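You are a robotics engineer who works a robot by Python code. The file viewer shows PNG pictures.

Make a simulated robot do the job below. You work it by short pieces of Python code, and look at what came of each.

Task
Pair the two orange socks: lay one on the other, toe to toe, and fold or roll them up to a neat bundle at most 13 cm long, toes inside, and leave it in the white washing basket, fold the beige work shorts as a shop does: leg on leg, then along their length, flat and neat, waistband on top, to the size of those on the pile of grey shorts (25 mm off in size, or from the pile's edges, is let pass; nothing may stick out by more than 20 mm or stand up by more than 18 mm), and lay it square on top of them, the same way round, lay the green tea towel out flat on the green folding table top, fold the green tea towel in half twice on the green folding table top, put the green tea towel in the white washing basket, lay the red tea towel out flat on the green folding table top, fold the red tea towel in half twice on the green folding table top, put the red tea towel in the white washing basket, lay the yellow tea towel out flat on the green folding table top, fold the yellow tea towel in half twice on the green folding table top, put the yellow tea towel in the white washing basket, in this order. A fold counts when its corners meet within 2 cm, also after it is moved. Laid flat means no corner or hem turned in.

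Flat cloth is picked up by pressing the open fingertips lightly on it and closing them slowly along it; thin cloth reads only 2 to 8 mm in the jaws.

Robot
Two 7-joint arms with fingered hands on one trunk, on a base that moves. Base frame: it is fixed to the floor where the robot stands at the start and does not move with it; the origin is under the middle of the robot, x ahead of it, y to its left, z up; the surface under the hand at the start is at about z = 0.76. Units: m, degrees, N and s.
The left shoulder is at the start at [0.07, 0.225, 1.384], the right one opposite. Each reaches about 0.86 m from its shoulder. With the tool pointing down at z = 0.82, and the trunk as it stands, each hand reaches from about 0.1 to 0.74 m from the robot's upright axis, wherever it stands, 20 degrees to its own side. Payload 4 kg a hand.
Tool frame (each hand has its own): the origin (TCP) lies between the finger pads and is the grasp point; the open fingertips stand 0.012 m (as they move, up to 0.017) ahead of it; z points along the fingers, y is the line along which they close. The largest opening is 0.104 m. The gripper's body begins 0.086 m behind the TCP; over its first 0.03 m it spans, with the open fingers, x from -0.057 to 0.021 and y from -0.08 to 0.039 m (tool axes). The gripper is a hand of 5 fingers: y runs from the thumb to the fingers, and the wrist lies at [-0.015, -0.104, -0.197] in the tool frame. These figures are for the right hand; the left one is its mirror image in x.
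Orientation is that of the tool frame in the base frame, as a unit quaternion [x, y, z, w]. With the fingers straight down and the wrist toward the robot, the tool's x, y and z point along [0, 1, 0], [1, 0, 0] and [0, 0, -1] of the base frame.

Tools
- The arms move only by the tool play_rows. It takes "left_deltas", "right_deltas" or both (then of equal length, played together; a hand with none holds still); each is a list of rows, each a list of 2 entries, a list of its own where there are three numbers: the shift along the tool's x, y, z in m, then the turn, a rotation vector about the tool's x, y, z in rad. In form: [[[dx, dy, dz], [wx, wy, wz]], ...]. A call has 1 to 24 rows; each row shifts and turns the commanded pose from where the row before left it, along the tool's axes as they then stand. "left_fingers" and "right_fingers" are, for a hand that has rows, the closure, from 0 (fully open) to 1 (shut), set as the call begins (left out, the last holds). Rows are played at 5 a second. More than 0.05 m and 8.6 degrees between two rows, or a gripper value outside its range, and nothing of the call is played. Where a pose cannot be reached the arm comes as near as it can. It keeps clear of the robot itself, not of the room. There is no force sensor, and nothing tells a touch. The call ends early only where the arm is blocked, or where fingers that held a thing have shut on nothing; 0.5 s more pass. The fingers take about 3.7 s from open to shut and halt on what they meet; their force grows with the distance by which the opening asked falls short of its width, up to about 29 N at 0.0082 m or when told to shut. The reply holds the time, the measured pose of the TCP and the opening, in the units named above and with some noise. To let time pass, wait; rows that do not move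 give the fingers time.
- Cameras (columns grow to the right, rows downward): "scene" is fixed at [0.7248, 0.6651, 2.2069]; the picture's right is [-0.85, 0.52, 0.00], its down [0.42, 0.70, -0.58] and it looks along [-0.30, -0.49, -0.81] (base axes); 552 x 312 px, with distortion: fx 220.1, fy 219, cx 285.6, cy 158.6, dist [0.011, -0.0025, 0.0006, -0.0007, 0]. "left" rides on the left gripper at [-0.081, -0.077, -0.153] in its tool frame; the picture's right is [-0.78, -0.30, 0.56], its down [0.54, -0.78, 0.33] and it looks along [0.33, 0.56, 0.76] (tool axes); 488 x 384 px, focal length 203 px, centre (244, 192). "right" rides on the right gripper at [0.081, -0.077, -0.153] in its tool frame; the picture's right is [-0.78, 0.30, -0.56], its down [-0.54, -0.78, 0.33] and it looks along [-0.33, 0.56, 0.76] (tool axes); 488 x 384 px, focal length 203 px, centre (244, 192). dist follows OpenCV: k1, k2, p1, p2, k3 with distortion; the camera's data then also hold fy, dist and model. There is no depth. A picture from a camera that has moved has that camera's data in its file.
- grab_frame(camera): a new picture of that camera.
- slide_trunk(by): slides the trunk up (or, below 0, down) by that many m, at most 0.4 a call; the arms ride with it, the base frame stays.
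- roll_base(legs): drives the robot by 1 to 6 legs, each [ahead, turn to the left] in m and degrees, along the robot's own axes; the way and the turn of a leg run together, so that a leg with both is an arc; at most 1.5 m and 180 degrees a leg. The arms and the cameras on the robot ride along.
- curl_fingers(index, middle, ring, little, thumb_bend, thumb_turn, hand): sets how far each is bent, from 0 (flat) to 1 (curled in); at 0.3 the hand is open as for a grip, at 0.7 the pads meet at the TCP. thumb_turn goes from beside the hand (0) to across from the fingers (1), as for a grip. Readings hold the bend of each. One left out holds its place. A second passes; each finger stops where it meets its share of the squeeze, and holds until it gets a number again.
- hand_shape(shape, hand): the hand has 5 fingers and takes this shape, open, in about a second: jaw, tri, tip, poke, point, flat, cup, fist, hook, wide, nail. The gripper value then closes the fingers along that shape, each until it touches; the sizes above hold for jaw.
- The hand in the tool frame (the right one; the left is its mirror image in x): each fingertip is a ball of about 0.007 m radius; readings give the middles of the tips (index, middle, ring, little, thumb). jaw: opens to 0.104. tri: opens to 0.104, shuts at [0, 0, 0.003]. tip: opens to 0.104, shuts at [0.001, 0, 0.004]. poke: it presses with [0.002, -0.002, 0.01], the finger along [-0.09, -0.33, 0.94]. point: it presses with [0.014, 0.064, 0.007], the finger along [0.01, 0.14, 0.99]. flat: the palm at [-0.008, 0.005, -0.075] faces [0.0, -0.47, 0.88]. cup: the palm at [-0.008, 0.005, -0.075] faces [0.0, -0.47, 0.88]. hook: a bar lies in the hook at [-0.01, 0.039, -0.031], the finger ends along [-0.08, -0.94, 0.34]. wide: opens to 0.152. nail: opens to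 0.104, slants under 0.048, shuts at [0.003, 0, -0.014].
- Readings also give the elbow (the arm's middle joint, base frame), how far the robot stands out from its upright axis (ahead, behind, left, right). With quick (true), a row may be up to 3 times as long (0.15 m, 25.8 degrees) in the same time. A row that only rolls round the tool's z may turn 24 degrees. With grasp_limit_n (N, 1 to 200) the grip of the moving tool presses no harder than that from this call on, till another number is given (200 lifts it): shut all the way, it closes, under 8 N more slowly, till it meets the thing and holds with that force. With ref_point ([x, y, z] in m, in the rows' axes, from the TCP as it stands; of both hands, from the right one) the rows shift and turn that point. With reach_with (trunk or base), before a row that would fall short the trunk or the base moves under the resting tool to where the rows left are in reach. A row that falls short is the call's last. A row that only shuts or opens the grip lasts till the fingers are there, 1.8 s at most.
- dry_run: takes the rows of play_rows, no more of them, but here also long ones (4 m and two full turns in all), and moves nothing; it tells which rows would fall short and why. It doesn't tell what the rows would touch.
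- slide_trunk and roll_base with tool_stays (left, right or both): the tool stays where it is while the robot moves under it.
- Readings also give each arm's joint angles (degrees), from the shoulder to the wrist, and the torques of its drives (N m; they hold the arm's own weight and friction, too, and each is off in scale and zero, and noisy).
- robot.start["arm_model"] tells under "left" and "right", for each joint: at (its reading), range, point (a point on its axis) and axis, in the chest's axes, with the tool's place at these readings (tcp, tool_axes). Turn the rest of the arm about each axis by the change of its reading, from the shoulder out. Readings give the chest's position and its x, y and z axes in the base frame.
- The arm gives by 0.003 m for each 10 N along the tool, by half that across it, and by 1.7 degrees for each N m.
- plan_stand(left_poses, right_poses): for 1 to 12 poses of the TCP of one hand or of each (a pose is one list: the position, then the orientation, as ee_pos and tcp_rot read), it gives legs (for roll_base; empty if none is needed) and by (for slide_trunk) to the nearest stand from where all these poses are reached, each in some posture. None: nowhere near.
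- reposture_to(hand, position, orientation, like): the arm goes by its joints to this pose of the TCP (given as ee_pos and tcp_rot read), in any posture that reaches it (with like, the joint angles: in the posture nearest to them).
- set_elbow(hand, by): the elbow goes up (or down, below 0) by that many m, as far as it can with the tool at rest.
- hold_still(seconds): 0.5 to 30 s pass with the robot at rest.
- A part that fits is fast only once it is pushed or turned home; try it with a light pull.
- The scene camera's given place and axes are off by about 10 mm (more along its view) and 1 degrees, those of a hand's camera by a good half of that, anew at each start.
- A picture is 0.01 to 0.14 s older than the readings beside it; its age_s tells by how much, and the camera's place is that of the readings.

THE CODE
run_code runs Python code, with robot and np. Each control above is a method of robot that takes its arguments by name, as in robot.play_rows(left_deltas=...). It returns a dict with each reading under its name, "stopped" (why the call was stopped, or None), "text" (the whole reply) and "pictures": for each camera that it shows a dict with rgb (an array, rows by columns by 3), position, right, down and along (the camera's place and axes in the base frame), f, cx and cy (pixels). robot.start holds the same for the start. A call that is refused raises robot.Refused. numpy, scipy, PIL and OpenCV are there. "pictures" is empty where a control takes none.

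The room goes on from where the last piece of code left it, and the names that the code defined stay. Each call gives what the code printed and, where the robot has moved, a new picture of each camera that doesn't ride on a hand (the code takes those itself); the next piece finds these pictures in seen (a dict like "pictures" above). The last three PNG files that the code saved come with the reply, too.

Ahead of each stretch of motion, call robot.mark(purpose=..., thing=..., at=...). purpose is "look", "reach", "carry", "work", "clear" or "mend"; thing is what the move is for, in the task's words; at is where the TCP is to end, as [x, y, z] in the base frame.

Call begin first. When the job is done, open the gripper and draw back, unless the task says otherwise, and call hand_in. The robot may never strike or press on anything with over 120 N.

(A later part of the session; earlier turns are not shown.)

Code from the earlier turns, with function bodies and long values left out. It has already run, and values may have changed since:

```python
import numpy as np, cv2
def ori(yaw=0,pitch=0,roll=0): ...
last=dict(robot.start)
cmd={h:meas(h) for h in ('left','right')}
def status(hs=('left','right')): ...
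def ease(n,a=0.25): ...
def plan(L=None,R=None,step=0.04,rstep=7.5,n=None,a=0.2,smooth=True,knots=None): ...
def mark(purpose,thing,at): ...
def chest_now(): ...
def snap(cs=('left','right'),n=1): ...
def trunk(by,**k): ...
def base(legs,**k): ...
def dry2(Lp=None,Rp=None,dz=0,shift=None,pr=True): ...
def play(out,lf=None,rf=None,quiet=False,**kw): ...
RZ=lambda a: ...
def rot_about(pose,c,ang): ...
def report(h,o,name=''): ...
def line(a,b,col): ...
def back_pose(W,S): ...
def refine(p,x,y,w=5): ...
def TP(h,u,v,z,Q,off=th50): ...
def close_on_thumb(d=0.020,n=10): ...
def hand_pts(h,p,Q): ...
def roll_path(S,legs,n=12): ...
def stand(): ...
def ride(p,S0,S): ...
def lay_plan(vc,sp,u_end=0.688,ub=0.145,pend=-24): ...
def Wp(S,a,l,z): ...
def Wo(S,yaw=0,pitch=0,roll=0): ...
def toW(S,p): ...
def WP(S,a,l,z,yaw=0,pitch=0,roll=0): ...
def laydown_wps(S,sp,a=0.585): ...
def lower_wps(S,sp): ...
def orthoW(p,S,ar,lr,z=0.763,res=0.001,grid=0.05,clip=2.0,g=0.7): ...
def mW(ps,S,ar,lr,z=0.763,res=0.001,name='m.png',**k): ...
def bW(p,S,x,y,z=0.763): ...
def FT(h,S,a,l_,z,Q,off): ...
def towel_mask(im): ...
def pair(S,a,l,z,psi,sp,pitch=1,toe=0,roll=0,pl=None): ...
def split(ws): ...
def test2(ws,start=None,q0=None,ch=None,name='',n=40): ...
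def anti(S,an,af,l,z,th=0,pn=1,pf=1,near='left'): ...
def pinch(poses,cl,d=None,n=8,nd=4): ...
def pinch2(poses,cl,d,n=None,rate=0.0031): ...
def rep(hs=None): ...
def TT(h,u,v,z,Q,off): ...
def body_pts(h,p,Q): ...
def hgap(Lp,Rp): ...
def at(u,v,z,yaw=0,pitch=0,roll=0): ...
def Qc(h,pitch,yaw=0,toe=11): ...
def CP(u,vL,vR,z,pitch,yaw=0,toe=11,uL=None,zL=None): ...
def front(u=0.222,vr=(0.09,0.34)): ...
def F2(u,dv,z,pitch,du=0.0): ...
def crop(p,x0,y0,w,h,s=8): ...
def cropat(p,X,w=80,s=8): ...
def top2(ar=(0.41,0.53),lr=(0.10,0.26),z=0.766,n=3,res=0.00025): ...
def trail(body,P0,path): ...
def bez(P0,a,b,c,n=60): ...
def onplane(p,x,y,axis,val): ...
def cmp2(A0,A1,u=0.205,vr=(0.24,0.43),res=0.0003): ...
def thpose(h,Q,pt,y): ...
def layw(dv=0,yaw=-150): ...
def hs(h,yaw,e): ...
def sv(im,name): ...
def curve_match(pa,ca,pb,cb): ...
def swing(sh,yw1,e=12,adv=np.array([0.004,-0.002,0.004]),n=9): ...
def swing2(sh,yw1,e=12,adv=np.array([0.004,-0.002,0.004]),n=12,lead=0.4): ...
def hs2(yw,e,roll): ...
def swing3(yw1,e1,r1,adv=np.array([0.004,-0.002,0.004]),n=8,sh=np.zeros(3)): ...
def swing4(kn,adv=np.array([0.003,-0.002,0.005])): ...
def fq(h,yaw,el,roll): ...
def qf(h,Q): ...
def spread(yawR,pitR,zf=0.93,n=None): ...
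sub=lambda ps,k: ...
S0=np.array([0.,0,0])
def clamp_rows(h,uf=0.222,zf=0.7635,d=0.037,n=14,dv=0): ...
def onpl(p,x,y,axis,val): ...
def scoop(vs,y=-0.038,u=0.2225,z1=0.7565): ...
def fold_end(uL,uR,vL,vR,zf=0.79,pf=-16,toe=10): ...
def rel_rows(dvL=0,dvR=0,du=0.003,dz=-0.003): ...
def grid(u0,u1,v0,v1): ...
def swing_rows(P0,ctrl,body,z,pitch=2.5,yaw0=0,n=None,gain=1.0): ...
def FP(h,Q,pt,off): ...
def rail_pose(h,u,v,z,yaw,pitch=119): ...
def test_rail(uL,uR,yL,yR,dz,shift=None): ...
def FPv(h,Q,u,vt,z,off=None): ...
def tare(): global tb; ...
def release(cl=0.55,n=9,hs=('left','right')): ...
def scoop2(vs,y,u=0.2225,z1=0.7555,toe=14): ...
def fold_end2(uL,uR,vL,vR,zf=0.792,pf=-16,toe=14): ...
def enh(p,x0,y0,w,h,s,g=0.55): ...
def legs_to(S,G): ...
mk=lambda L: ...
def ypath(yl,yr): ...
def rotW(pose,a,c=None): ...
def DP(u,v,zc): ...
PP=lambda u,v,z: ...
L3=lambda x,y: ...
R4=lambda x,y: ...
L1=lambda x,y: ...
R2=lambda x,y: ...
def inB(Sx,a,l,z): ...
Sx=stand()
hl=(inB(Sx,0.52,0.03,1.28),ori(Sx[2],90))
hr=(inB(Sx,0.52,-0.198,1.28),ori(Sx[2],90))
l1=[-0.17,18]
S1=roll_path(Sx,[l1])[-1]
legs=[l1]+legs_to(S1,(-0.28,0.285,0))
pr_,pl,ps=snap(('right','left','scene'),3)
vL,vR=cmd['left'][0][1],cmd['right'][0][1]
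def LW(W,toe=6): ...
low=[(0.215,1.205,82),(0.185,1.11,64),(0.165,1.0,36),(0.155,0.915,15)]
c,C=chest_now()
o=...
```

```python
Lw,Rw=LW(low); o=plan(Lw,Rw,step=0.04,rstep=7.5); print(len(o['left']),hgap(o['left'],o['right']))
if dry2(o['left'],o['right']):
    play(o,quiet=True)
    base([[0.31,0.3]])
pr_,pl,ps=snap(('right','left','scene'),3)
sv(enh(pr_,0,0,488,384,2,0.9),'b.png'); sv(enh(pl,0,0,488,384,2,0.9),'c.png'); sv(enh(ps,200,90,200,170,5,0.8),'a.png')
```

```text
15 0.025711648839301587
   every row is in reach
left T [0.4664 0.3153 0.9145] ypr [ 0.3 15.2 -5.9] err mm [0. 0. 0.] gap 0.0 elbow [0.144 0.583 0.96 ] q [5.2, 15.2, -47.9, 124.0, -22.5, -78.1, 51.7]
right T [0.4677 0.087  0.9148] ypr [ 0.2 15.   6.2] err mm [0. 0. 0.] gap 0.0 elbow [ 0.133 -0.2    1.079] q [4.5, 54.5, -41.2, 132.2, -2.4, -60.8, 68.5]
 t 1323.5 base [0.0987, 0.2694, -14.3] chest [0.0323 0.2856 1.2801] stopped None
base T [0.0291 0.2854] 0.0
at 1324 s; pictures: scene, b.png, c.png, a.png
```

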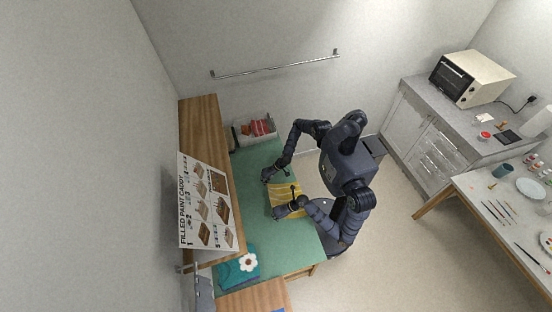

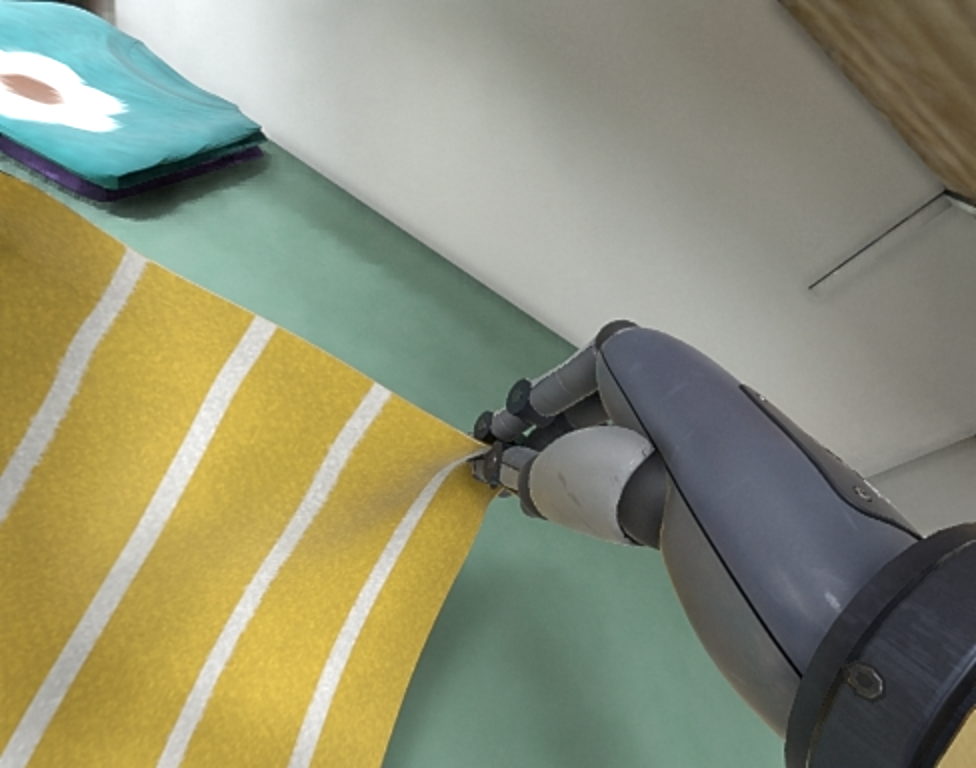

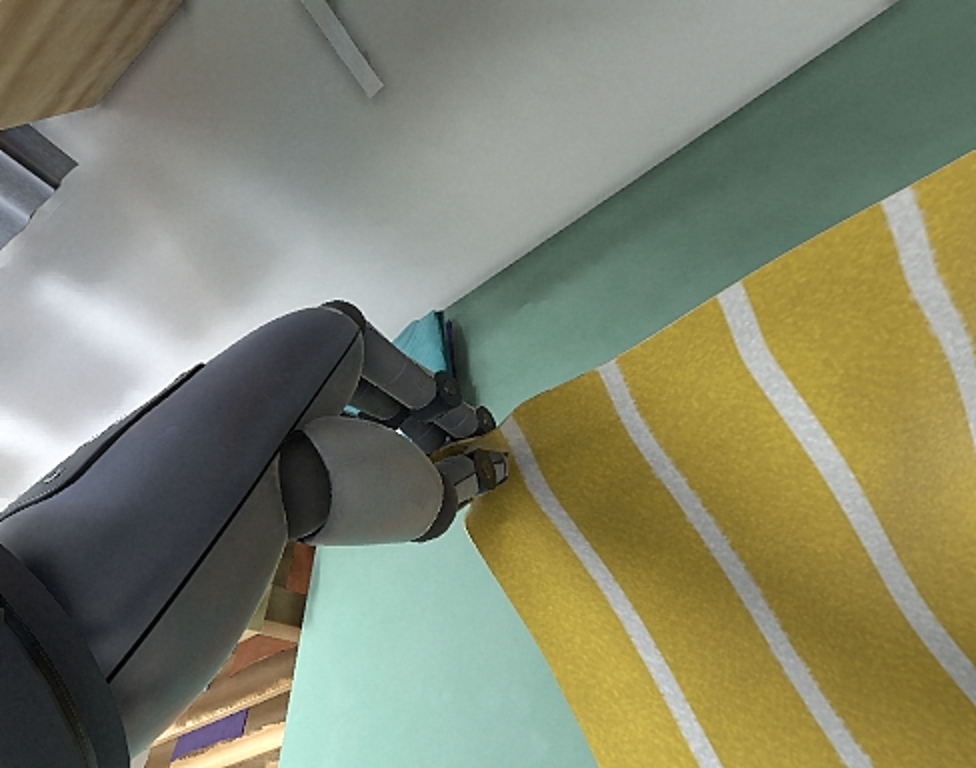

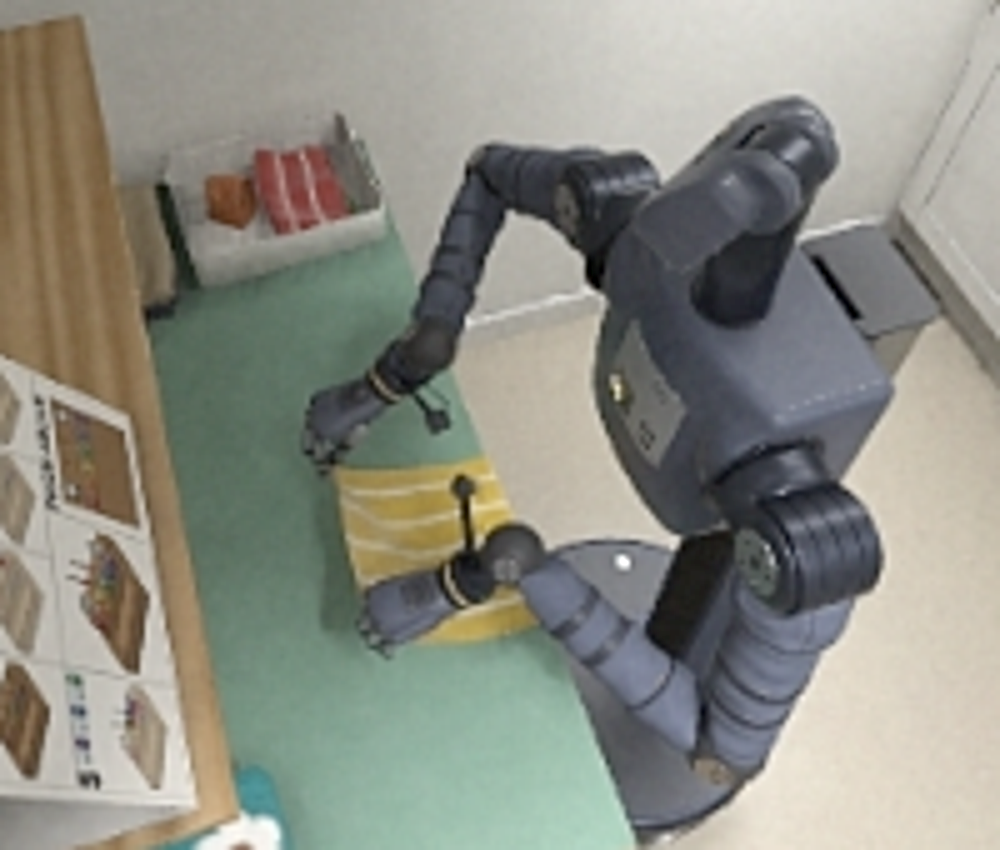

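```python
vL,vR=0.315,0.087
a=[CP(0.565,vL,vR,0.84,-6,toe=6,uL=0.56),CP(0.643,vL,vR,0.779,-18,toe=6,uL=0.634)]
o=plan([x[0] for x in a],[x[1] for x in a],step=0.03)
if dry2(o['left'],o['right']): play(o)
pr_,pl,ps=snap(('right','left','scene'),6)
sv(enh(pr_,0,0,488,384,2,0.9),'b.png'); sv(enh(pl,0,0,488,384,2,0.9),'c.png'); mW([ps],S0,(0.15,0.75),(-0.05,0.5),0.7625,0.0008)
```

```text
every row is in reach
left T [0.633  0.3152 0.7802] ypr [  0.1 -18.1  -6. ] err mm [-1.   0.2  1.2] gap 0.0 elbow [0.327 0.503 1.039] q [40.4, 1.0, -41.4, 53.1, 20.0, -67.0, 35.7]
right T [0.6423 0.0876 0.7795] ypr [ -0.1 -17.8   6. ] err mm [-0.7  0.6  0.5] gap 0.0 elbow [ 0.319 -0.057  1.061] q [42.4, 23.6, -49.7, 59.3, 41.9, -61.1, 27.9]
 t 1329.2 base [0.0987, 0.2694, -14.3] chest [0.0311 0.2856 1.2803] stopped None
at 1329 s; pictures: scene, b.png, c.png, m.png
```

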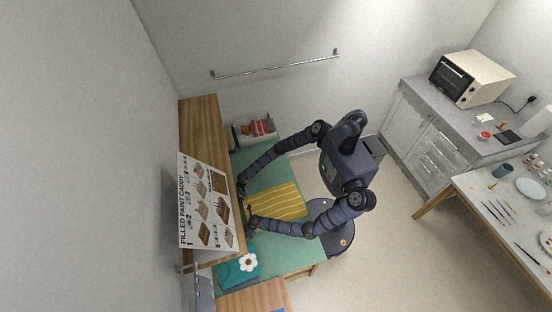

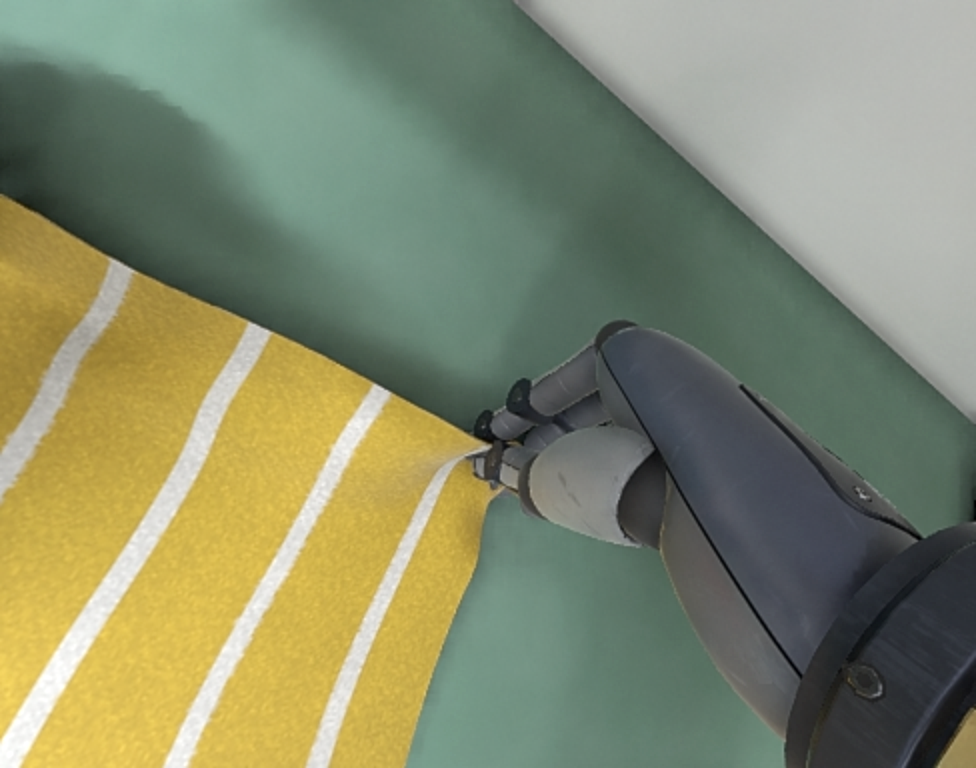

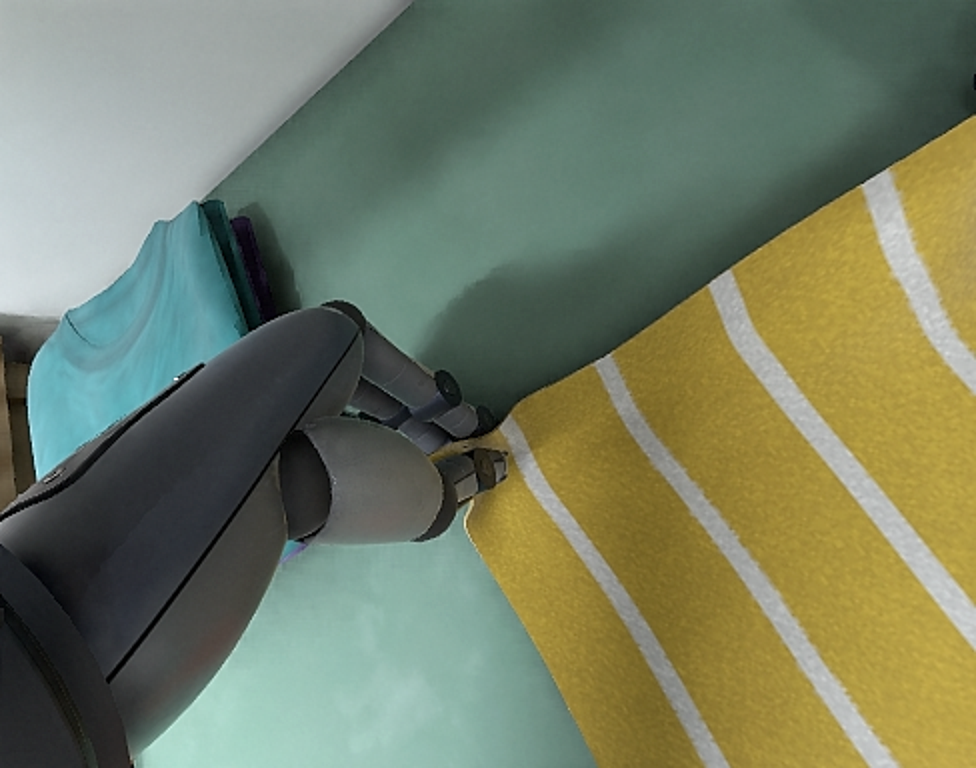

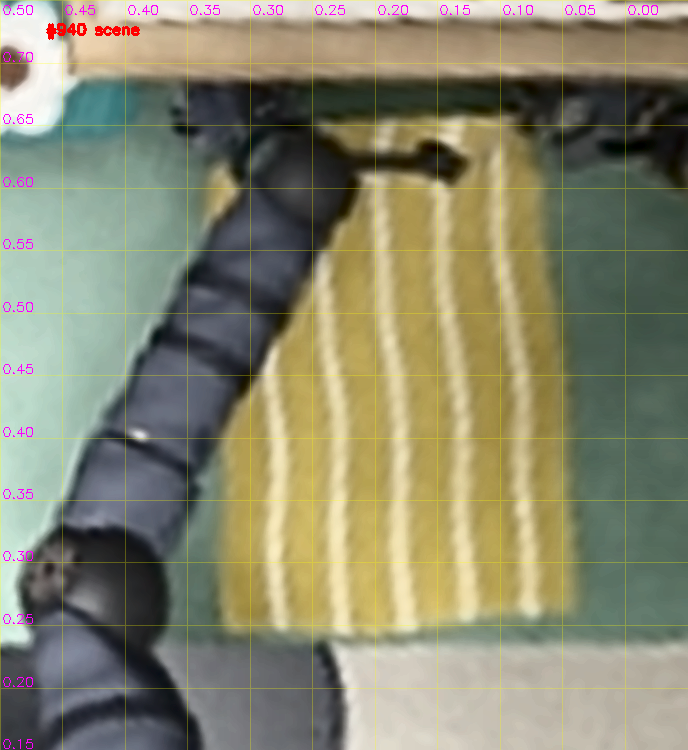

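```python
pL,QL=cmd['left']; pRr,QR=cmd['right']
play({'left':[(pL+[0.005,-0.001,0],QL),(pL+[0.012,-0.002,0],QL)],'right':[(pRr+[0,-0.001,0],QR),(pRr+[0,-0.002,0],QR)]},quiet=True)
mark('clear','yellow tea towel',(0.47,0.315,0.89))
release(0.6)
pr_,pl=snap(('right','left'),3)
sv(enh(pr_,0,0,488,384,2,0.9),'b.png'); sv(enh(pl,0,0,488,384,2,0.9),'c.png'); status()
```

```text
every row is in reach
left T [0.6573 0.3138 0.8243] ypr [  0.1 -18.1  -6. ] err mm [-0.7  0.8  0.3] gap 0.042 elbow [0.346 0.498 1.059] q [45.2, 0.0, -39.8, 52.4, 21.3, -71.3, 34.3]
right T [0.654  0.0851 0.8247] ypr [ -0.2 -17.9   5.9] err mm [-1.   0.1  0.7] gap 0.0424 elbow [ 0.327 -0.065  1.075] q [45.2, 25.1, -48.3, 63.5, 42.9, -67.0, 28.5]
 t 1332.5 base [0.0988, 0.2694, -14.3] chest [0.0313 0.2857 1.2803] stopped None
at 1332 s; pictures: scene, b.png, c.png
```

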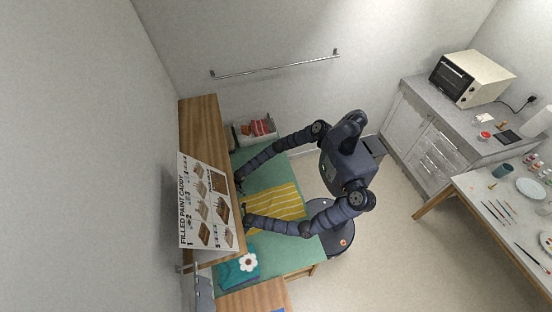

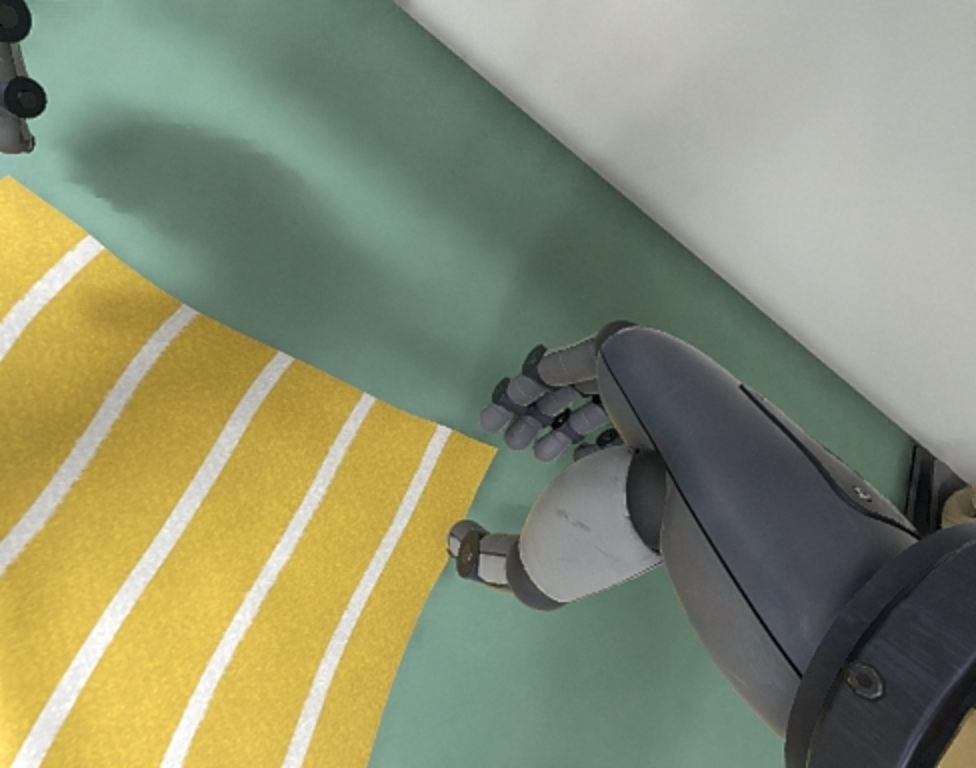

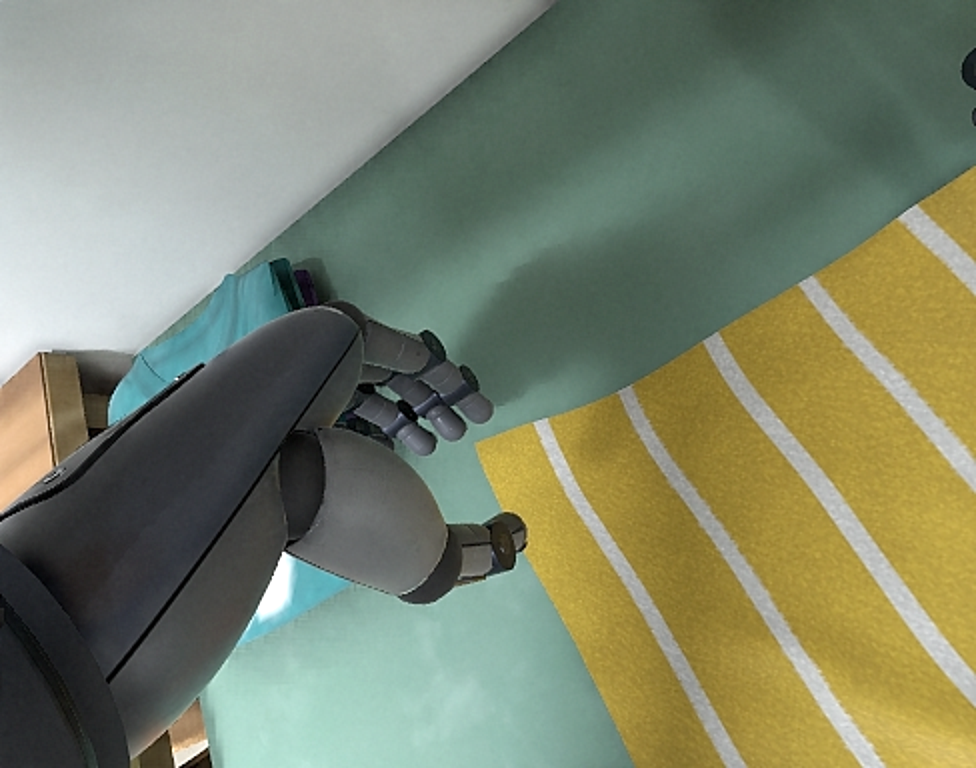

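```python
mark('reach','yellow tea towel',(0.30,0.305,0.89))
a=[CP(0.60,0.313,0.083,0.885,-4,toe=7),CP(0.466,0.308,0.072,0.93,24,toe=8)]
o=plan([x[0] for x in a],[x[1] for x in a],step=0.04)
if dry2(o['left'],o['right']):
    play(o,lf=0.28,rf=0.28,quiet=True)
    base([[-0.167,0]]); trunk(-0.042)
pr_,pl,ps=snap(('right','left','scene'),4)
mW([pl,pr_],S0,(0.18,0.72),(0.0,0.40),0.7625,0.0007); mW([ps],S0,(0.15,0.75),(-0.05,0.5),0.7625,0.0008,name='a.png')
```

```text
every row is in reach
left T [0.2963 0.3082 0.9311] ypr [-0.1 24.1 -7.7] err mm [0. 0. 0.] gap 0.076 elbow [-0.007  0.616  0.972] q [8.8, 21.5, -57.0, 125.5, -30.2, -74.6, 63.4]
right T [0.2961 0.0721 0.9312] ypr [-0.2 24.2  8. ] err mm [0. 0. 0.] gap 0.074 elbow [-0.067 -0.213  1.095] q [-5.3, 58.1, -35.8, 133.8, -15.9, -51.7, 77.2]
 t 1336.5 base [-0.0618, 0.3095, -14.2] chest [-0.1384  0.2856  1.2798] stopped None
base T [-0.1363  0.2846] 0.10000000000000142
left T [0.2982 0.3081 0.8892] ypr [-0.1 24.1 -7.8] err mm [0. 0. 0.] gap 0.076 elbow [-0.007  0.615  0.93 ] q [8.9, 21.4, -56.9, 125.5, -30.1, -74.6, 63.3]
right T [0.2971 0.0719 0.8891] ypr [-0. 24.  8.] err mm [0. 0. 0.] gap 0.074 elbow [-0.067 -0.213  1.053] q [-5.3, 58.2, -35.8, 133.9, -15.9, -51.8, 77.2]
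 t 1337.7 base [-0.0618, 0.3095, -14.2] chest [-0.1365  0.2856  1.2377] stopped None
at 1338 s; pictures: scene, m.png, a.png
```

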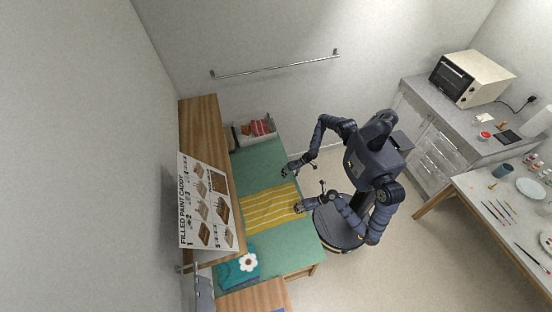

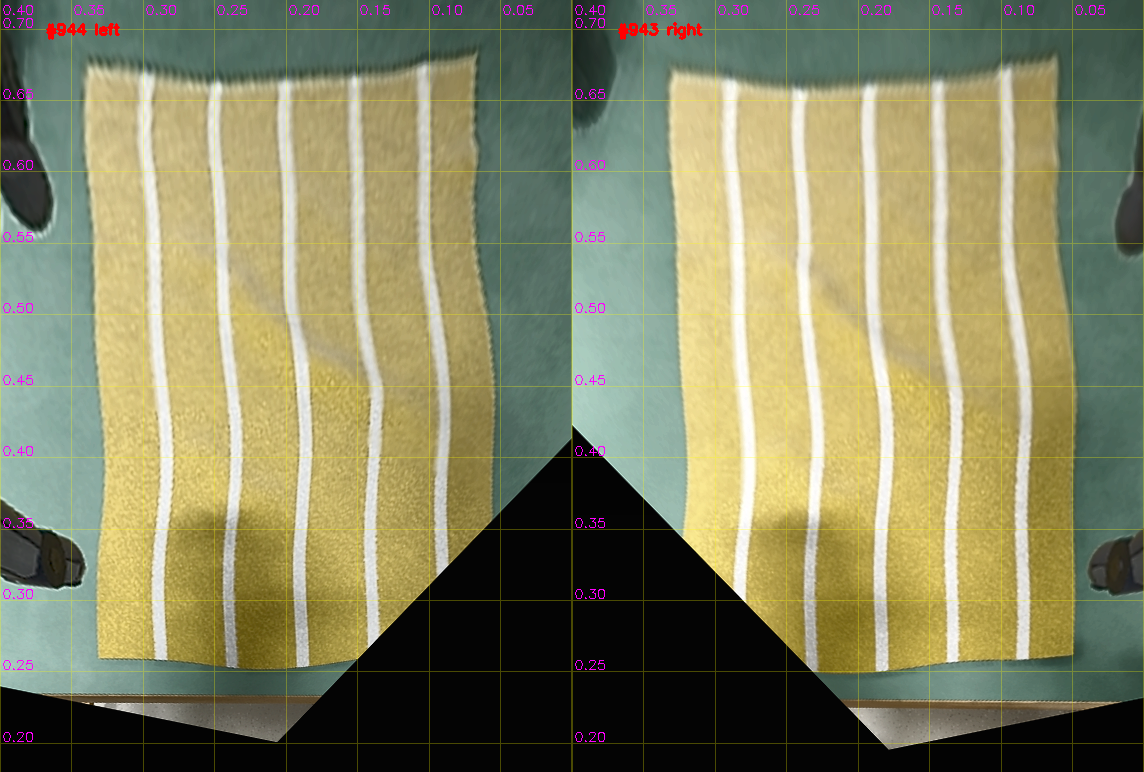

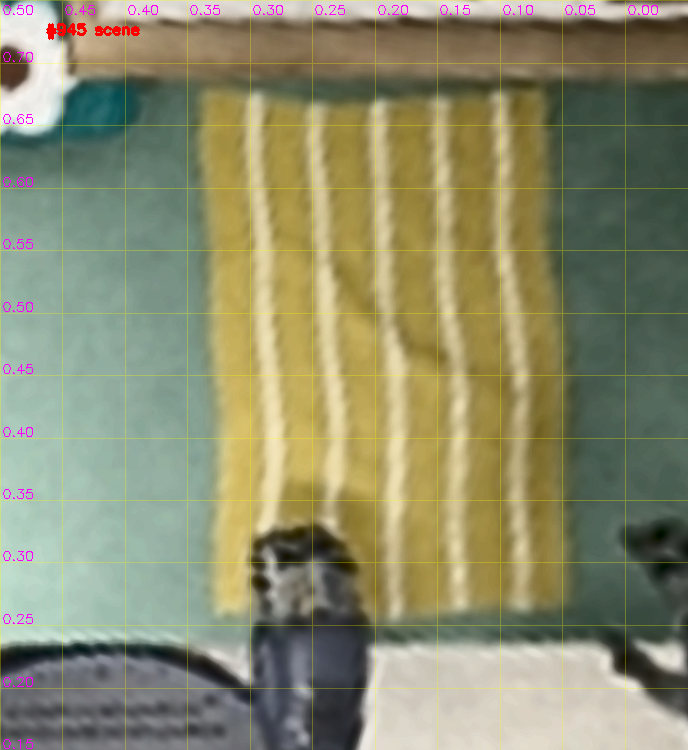

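```python
vs={'left':0.308,'right':0.073}; hem={'left':0.2585,'right':0.2605}
Qs={h:Qc(h,58,0,13) for h in vs}
W={}
for h in vs:
    W[h]=[(np.array([0.24,vs[h],0.825]),Qc(h,46,0,11)),(np.array([0.228,vs[h],0.765]),Qs[h]),(np.array([0.245,vs[h],0.747]),Qs[h]),FPv(h,Qs[h],hem[h]+0.032,vs[h],0.773),FPv(h,Qs[h],hem[h]+0.032,vs[h],0.7652)]
    print(h,W[h][-1][0],(W[h][-1][0]+np.array(last[h+'_fingertips'])@Qs[h].T).round(4))
o=plan(W['left'],W['right'],step=0.025)
d=plan_d={h:[FPv(h,Qs[h],hem[h]+0.032+(0.238-hem[h]-0.032)*s,vs[h],0.7652) for s in ease(6,0.2)] for h in vs}
print(len(o['left']),hgap(o['left'],o['right']))
for h in vs:
    th=np.array([p+Q@np.array(last[h+'_fingertips'][4]) for p,Q in o[h]]); print(h,th[:,[0,2]].round(3).tolist())
dry2(o['left']+d['left'],o['right']+d['right'])
```

```text
left [0.2618 0.308  0.7317] [[0.2878 0.3015 0.7677]
 [0.2905 0.3181 0.7652]
 [0.2908 0.3353 0.7664]
 [0.2833 0.3527 0.7724]
 [0.239  0.3075 0.6917]]
right [0.2629 0.073  0.7302] [[0.2886 0.0796 0.7663]
 [0.2925 0.0632 0.7652]
 [0.292  0.0463 0.7649]
 [0.2835 0.0287 0.771 ]
 [0.2418 0.0735 0.6903]]
14 0.07481537976351654
left [[0.255, 0.867], [0.248, 0.862], [0.238, 0.852], [0.229, 0.839], [0.22, 0.825], [0.214, 0.809], [0.21, 0.793], [0.207, 0.775], [0.205, 0.753], [0.205, 0.731], [0.214, 0.713], [0.234, 0.703], [0.239, 0.696], [0.239, 0.692]]
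right [[0.255, 0.866], [0.249, 0.861], [0.239, 0.851], [0.23, 0.838], [0.222, 0.824], [0.216, 0.808], [0.211, 0.792], [0.208, 0.774], [0.206, 0.752], [0.206, 0.73], [0.217, 0.712], [0.237, 0.702], [0.242, 0.695], [0.242, 0.69]]
   every row is in reach
at 1338 s; pictures: scene
```

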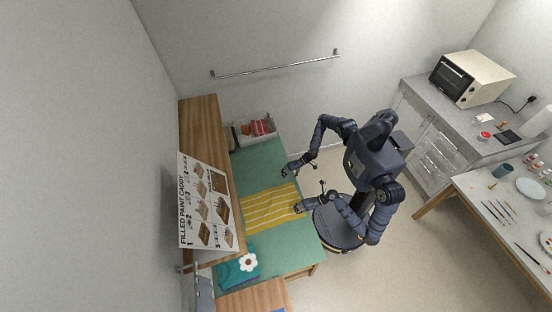

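```python
mark('reach','yellow tea towel',W['left'][-1][0])
tare(); play(o,quiet=True)
mark('work','yellow tea towel',d['left'][-1][0])
play(d,quiet=True); rep()
pr_,pl=snap(('right','left'),4)
mW([pl,pr_],S0,(0.15,0.68),(0.0,0.40),0.7625,0.0007); sv(enh(pr_,100,120,260,220,4,0.9),'b.png'); sv(enh(pl,128,120,260,220,4,0.9),'c.png')
```

```text
left F [-10.6   2.1  -1.2] dz mm -0.1 [[0.235, 0.3013, 0.768], [0.238, 0.3179, 0.767], [0.1861, 0.3075, 0.6916]]
right F [-13.1  -1.6  -1. ] dz mm 0.6 [[0.2352, 0.0802, 0.767], [0.2395, 0.0637, 0.7666], [0.1886, 0.0739, 0.6908]]
at 1343 s; pictures: scene, m.png, b.png, c.png
```

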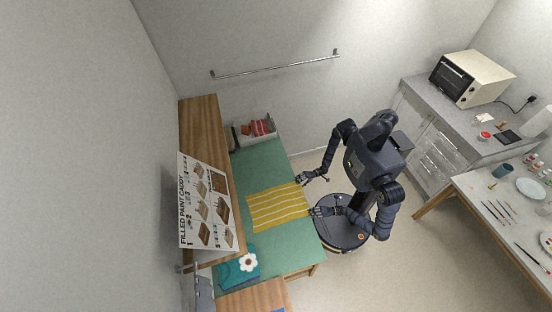

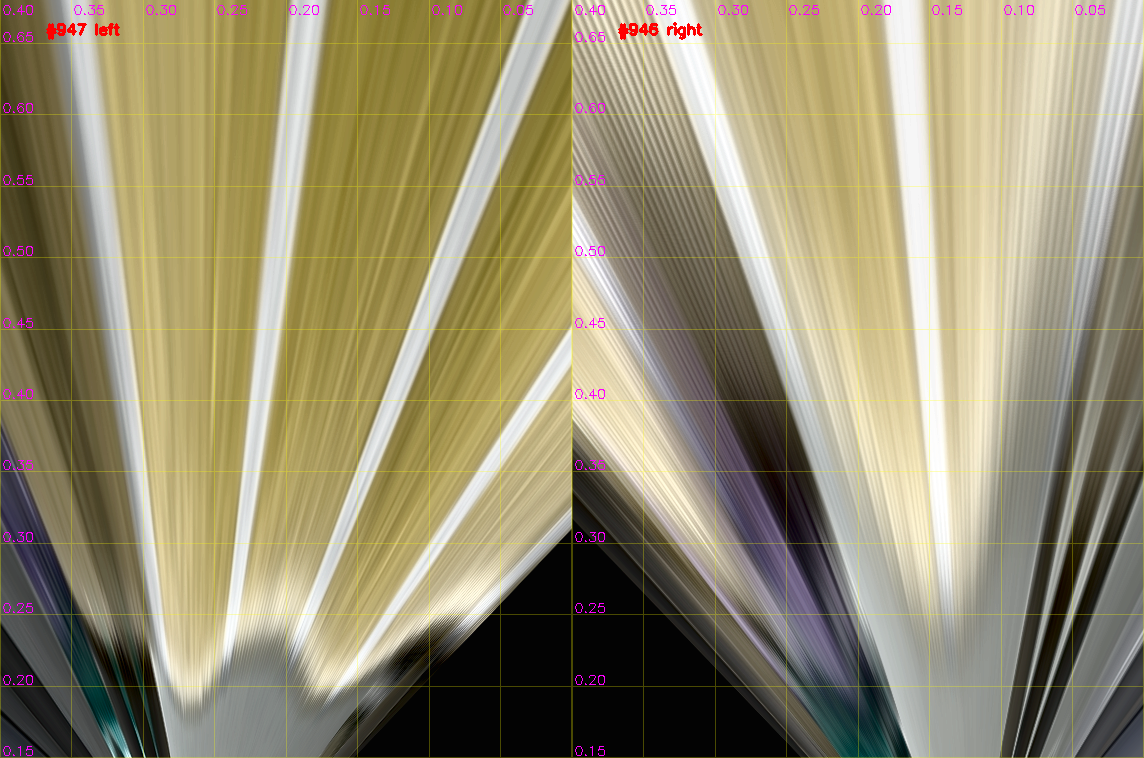

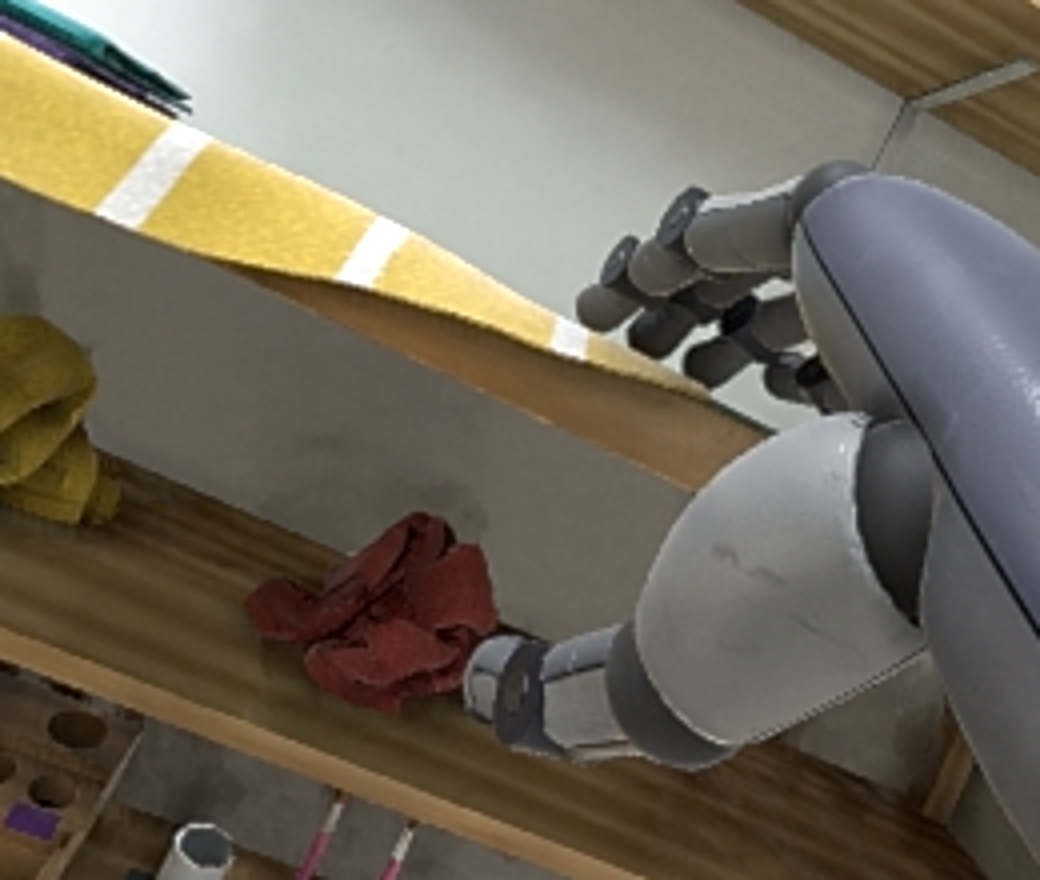

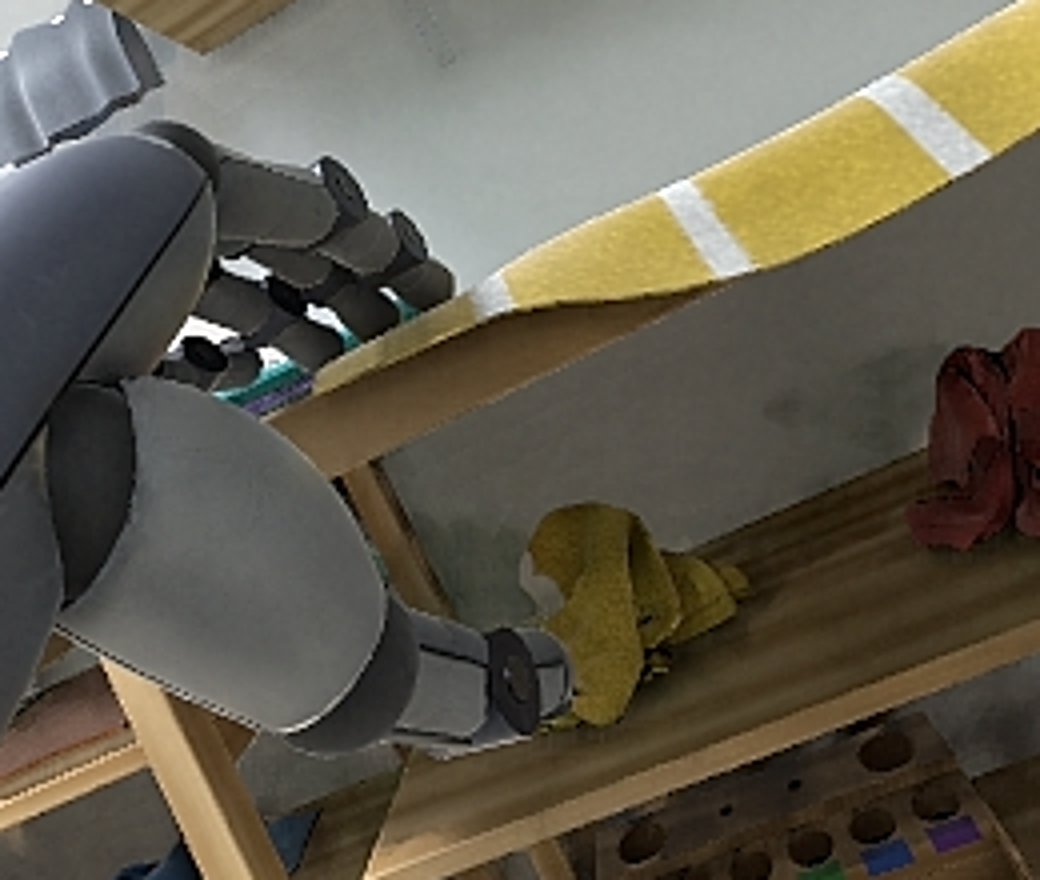

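```python
mark('reach','yellow tea towel',(0.225,0.308,0.775))
up={h:[(cmd[h][0]+[0.008,0,0.010],cmd[h][1])] for h in vs}
play(up,quiet=True)
o=scoop(vs,-0.036,0.2225,0.7555)
if dry2(o['left'],o['right']): play(o,lf=0.42,rf=0.42,quiet=True)
rep(); pr_,pl=snap(('right','left'),4)
sv(enh(pr_,120,160,200,170,4,0.9),'b.png'); sv(enh(pl,168,160,200,170,4,0.9),'c.png')
```

```text
every row is in reach
left F [-7.1  3.4  1.7] dz mm -0.8 [[0.2596, 0.3023, 0.8166], [0.2626, 0.3188, 0.8139], [0.2204, 0.3089, 0.7535]]
right F [-9.4 -0.9  3.4] dz mm -0.6 [[0.2604, 0.0801, 0.8173], [0.2639, 0.0639, 0.8148], [0.221, 0.0743, 0.7531]]
at 1346 s; pictures: scene, b.png, c.png
```

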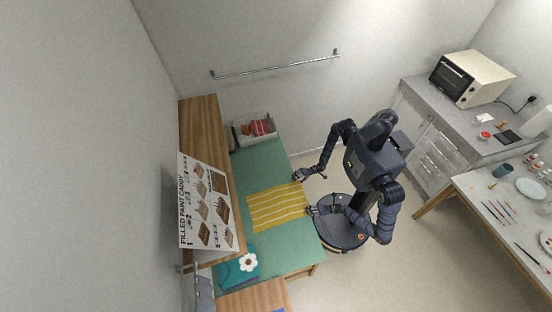

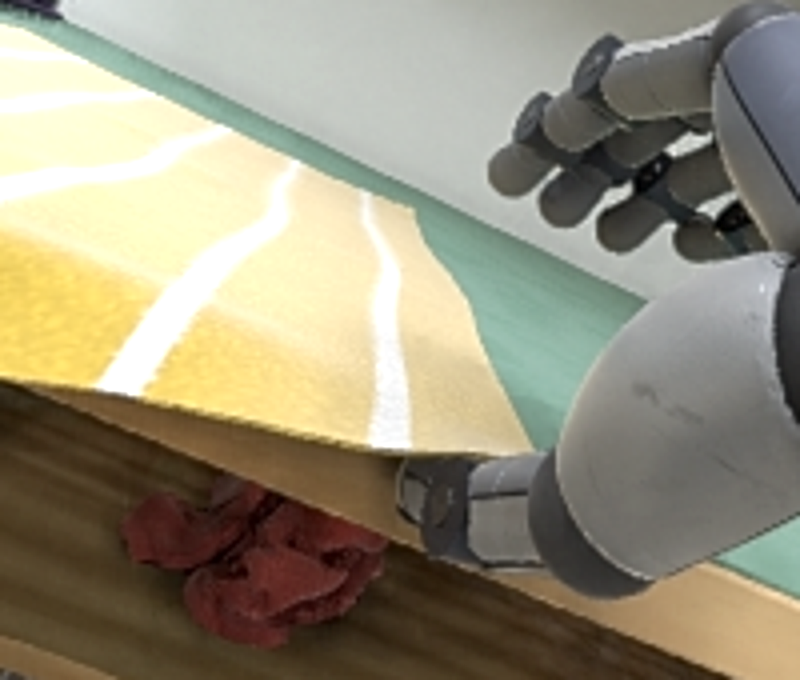

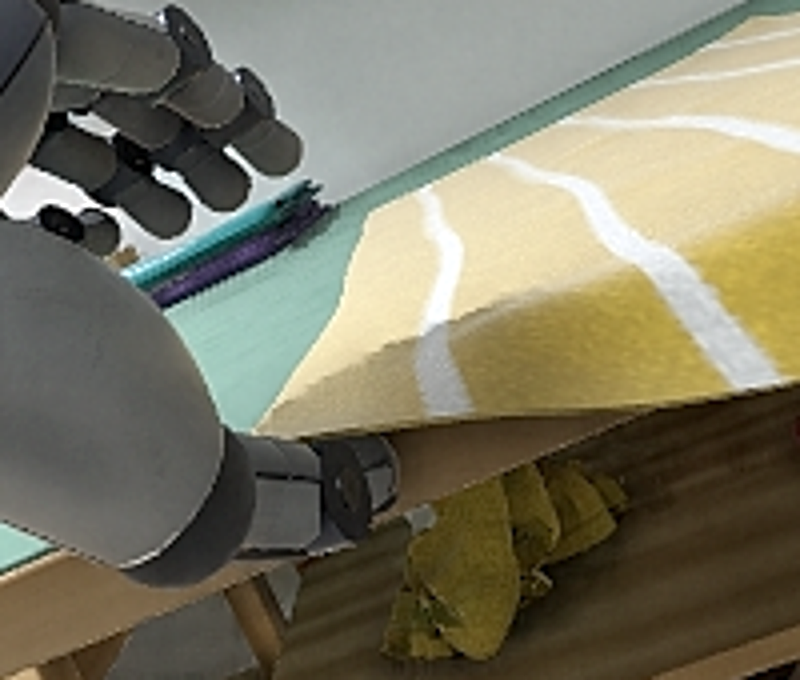

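```python
pinch2({h:cmd[h] for h in vs},{h:1.0 for h in vs},{h:-0.027 for h in vs},n=13)
rep(); pr_,pl=snap(('right','left'),4)
sv(enh(pr_,120,140,200,170,4,0.9),'b.png'); sv(enh(pl,168,140,200,170,4,0.9),'c.png')
```

```text
left F [-9.7  3.2 -3.1] dz mm 1.9 [[0.2275, 0.3016, 0.7669], [0.2339, 0.3184, 0.7662], [0.221, 0.307, 0.7544]]
right F [-9.9 -1.8 -3.5] dz mm 2.0 [[0.2289, 0.0802, 0.7684], [0.2339, 0.0628, 0.7672], [0.2218, 0.0743, 0.7555]]
at 1349 s; pictures: scene, b.png, c.png
```

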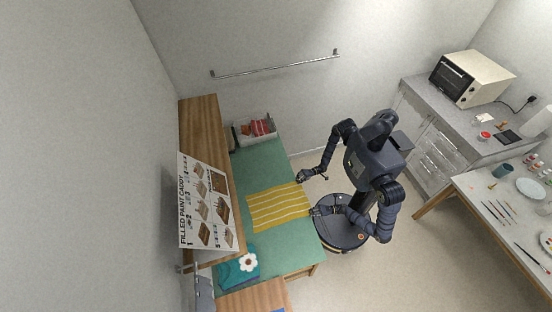

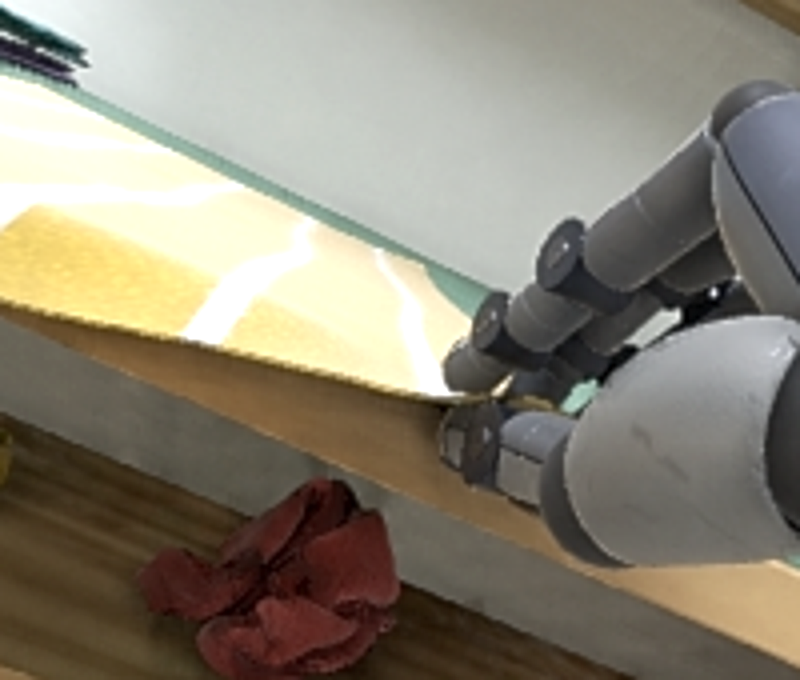

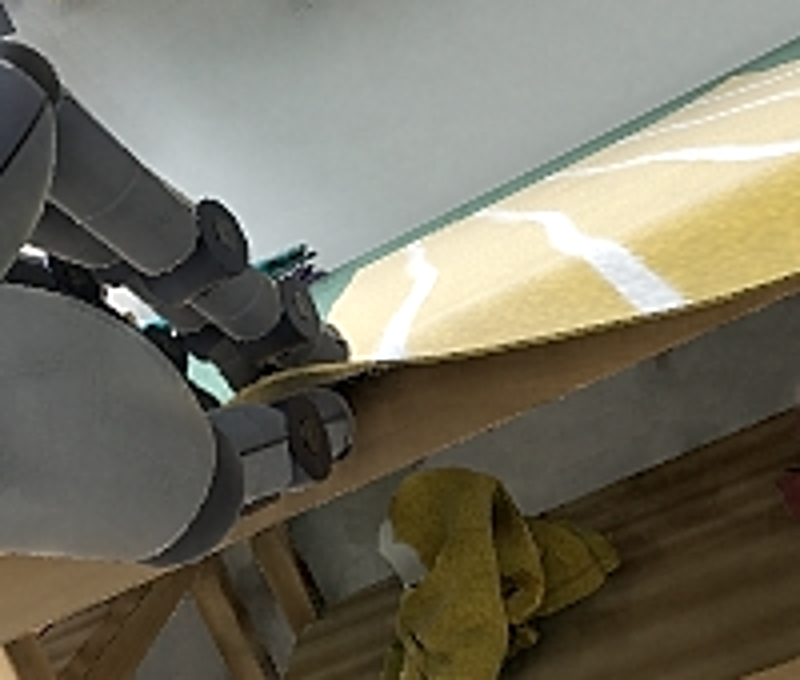

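```python
mark('work','yellow tea towel',(0.595,0.31,0.79))
a=[CP(u,0.308,0.073,z,p,toe=13) for u,z,p in ((0.222,0.80,54),(0.224,0.875,44),(0.230,0.922,34),(0.285,0.942,22),(0.345,0.942,9))]
o=plan([x[0] for x in a],[x[1] for x in a],step=0.028)
if dry2(o['left'],o['right']): play(o,quiet=True)
pr_,pl,ps=snap(('right','left','scene'),4)
mW([pl,pr_],S0,(0.35,0.68),(0.0,0.40),0.7625,0.0007); sv(enh(pr_,0,0,488,384,2,1.0),'b.png'); sv(enh(pl,0,0,488,384,2,1.0),'c.png')
```

```text
every row is in reach
at 1353 s; pictures: scene, m.png, b.png, c.png
```

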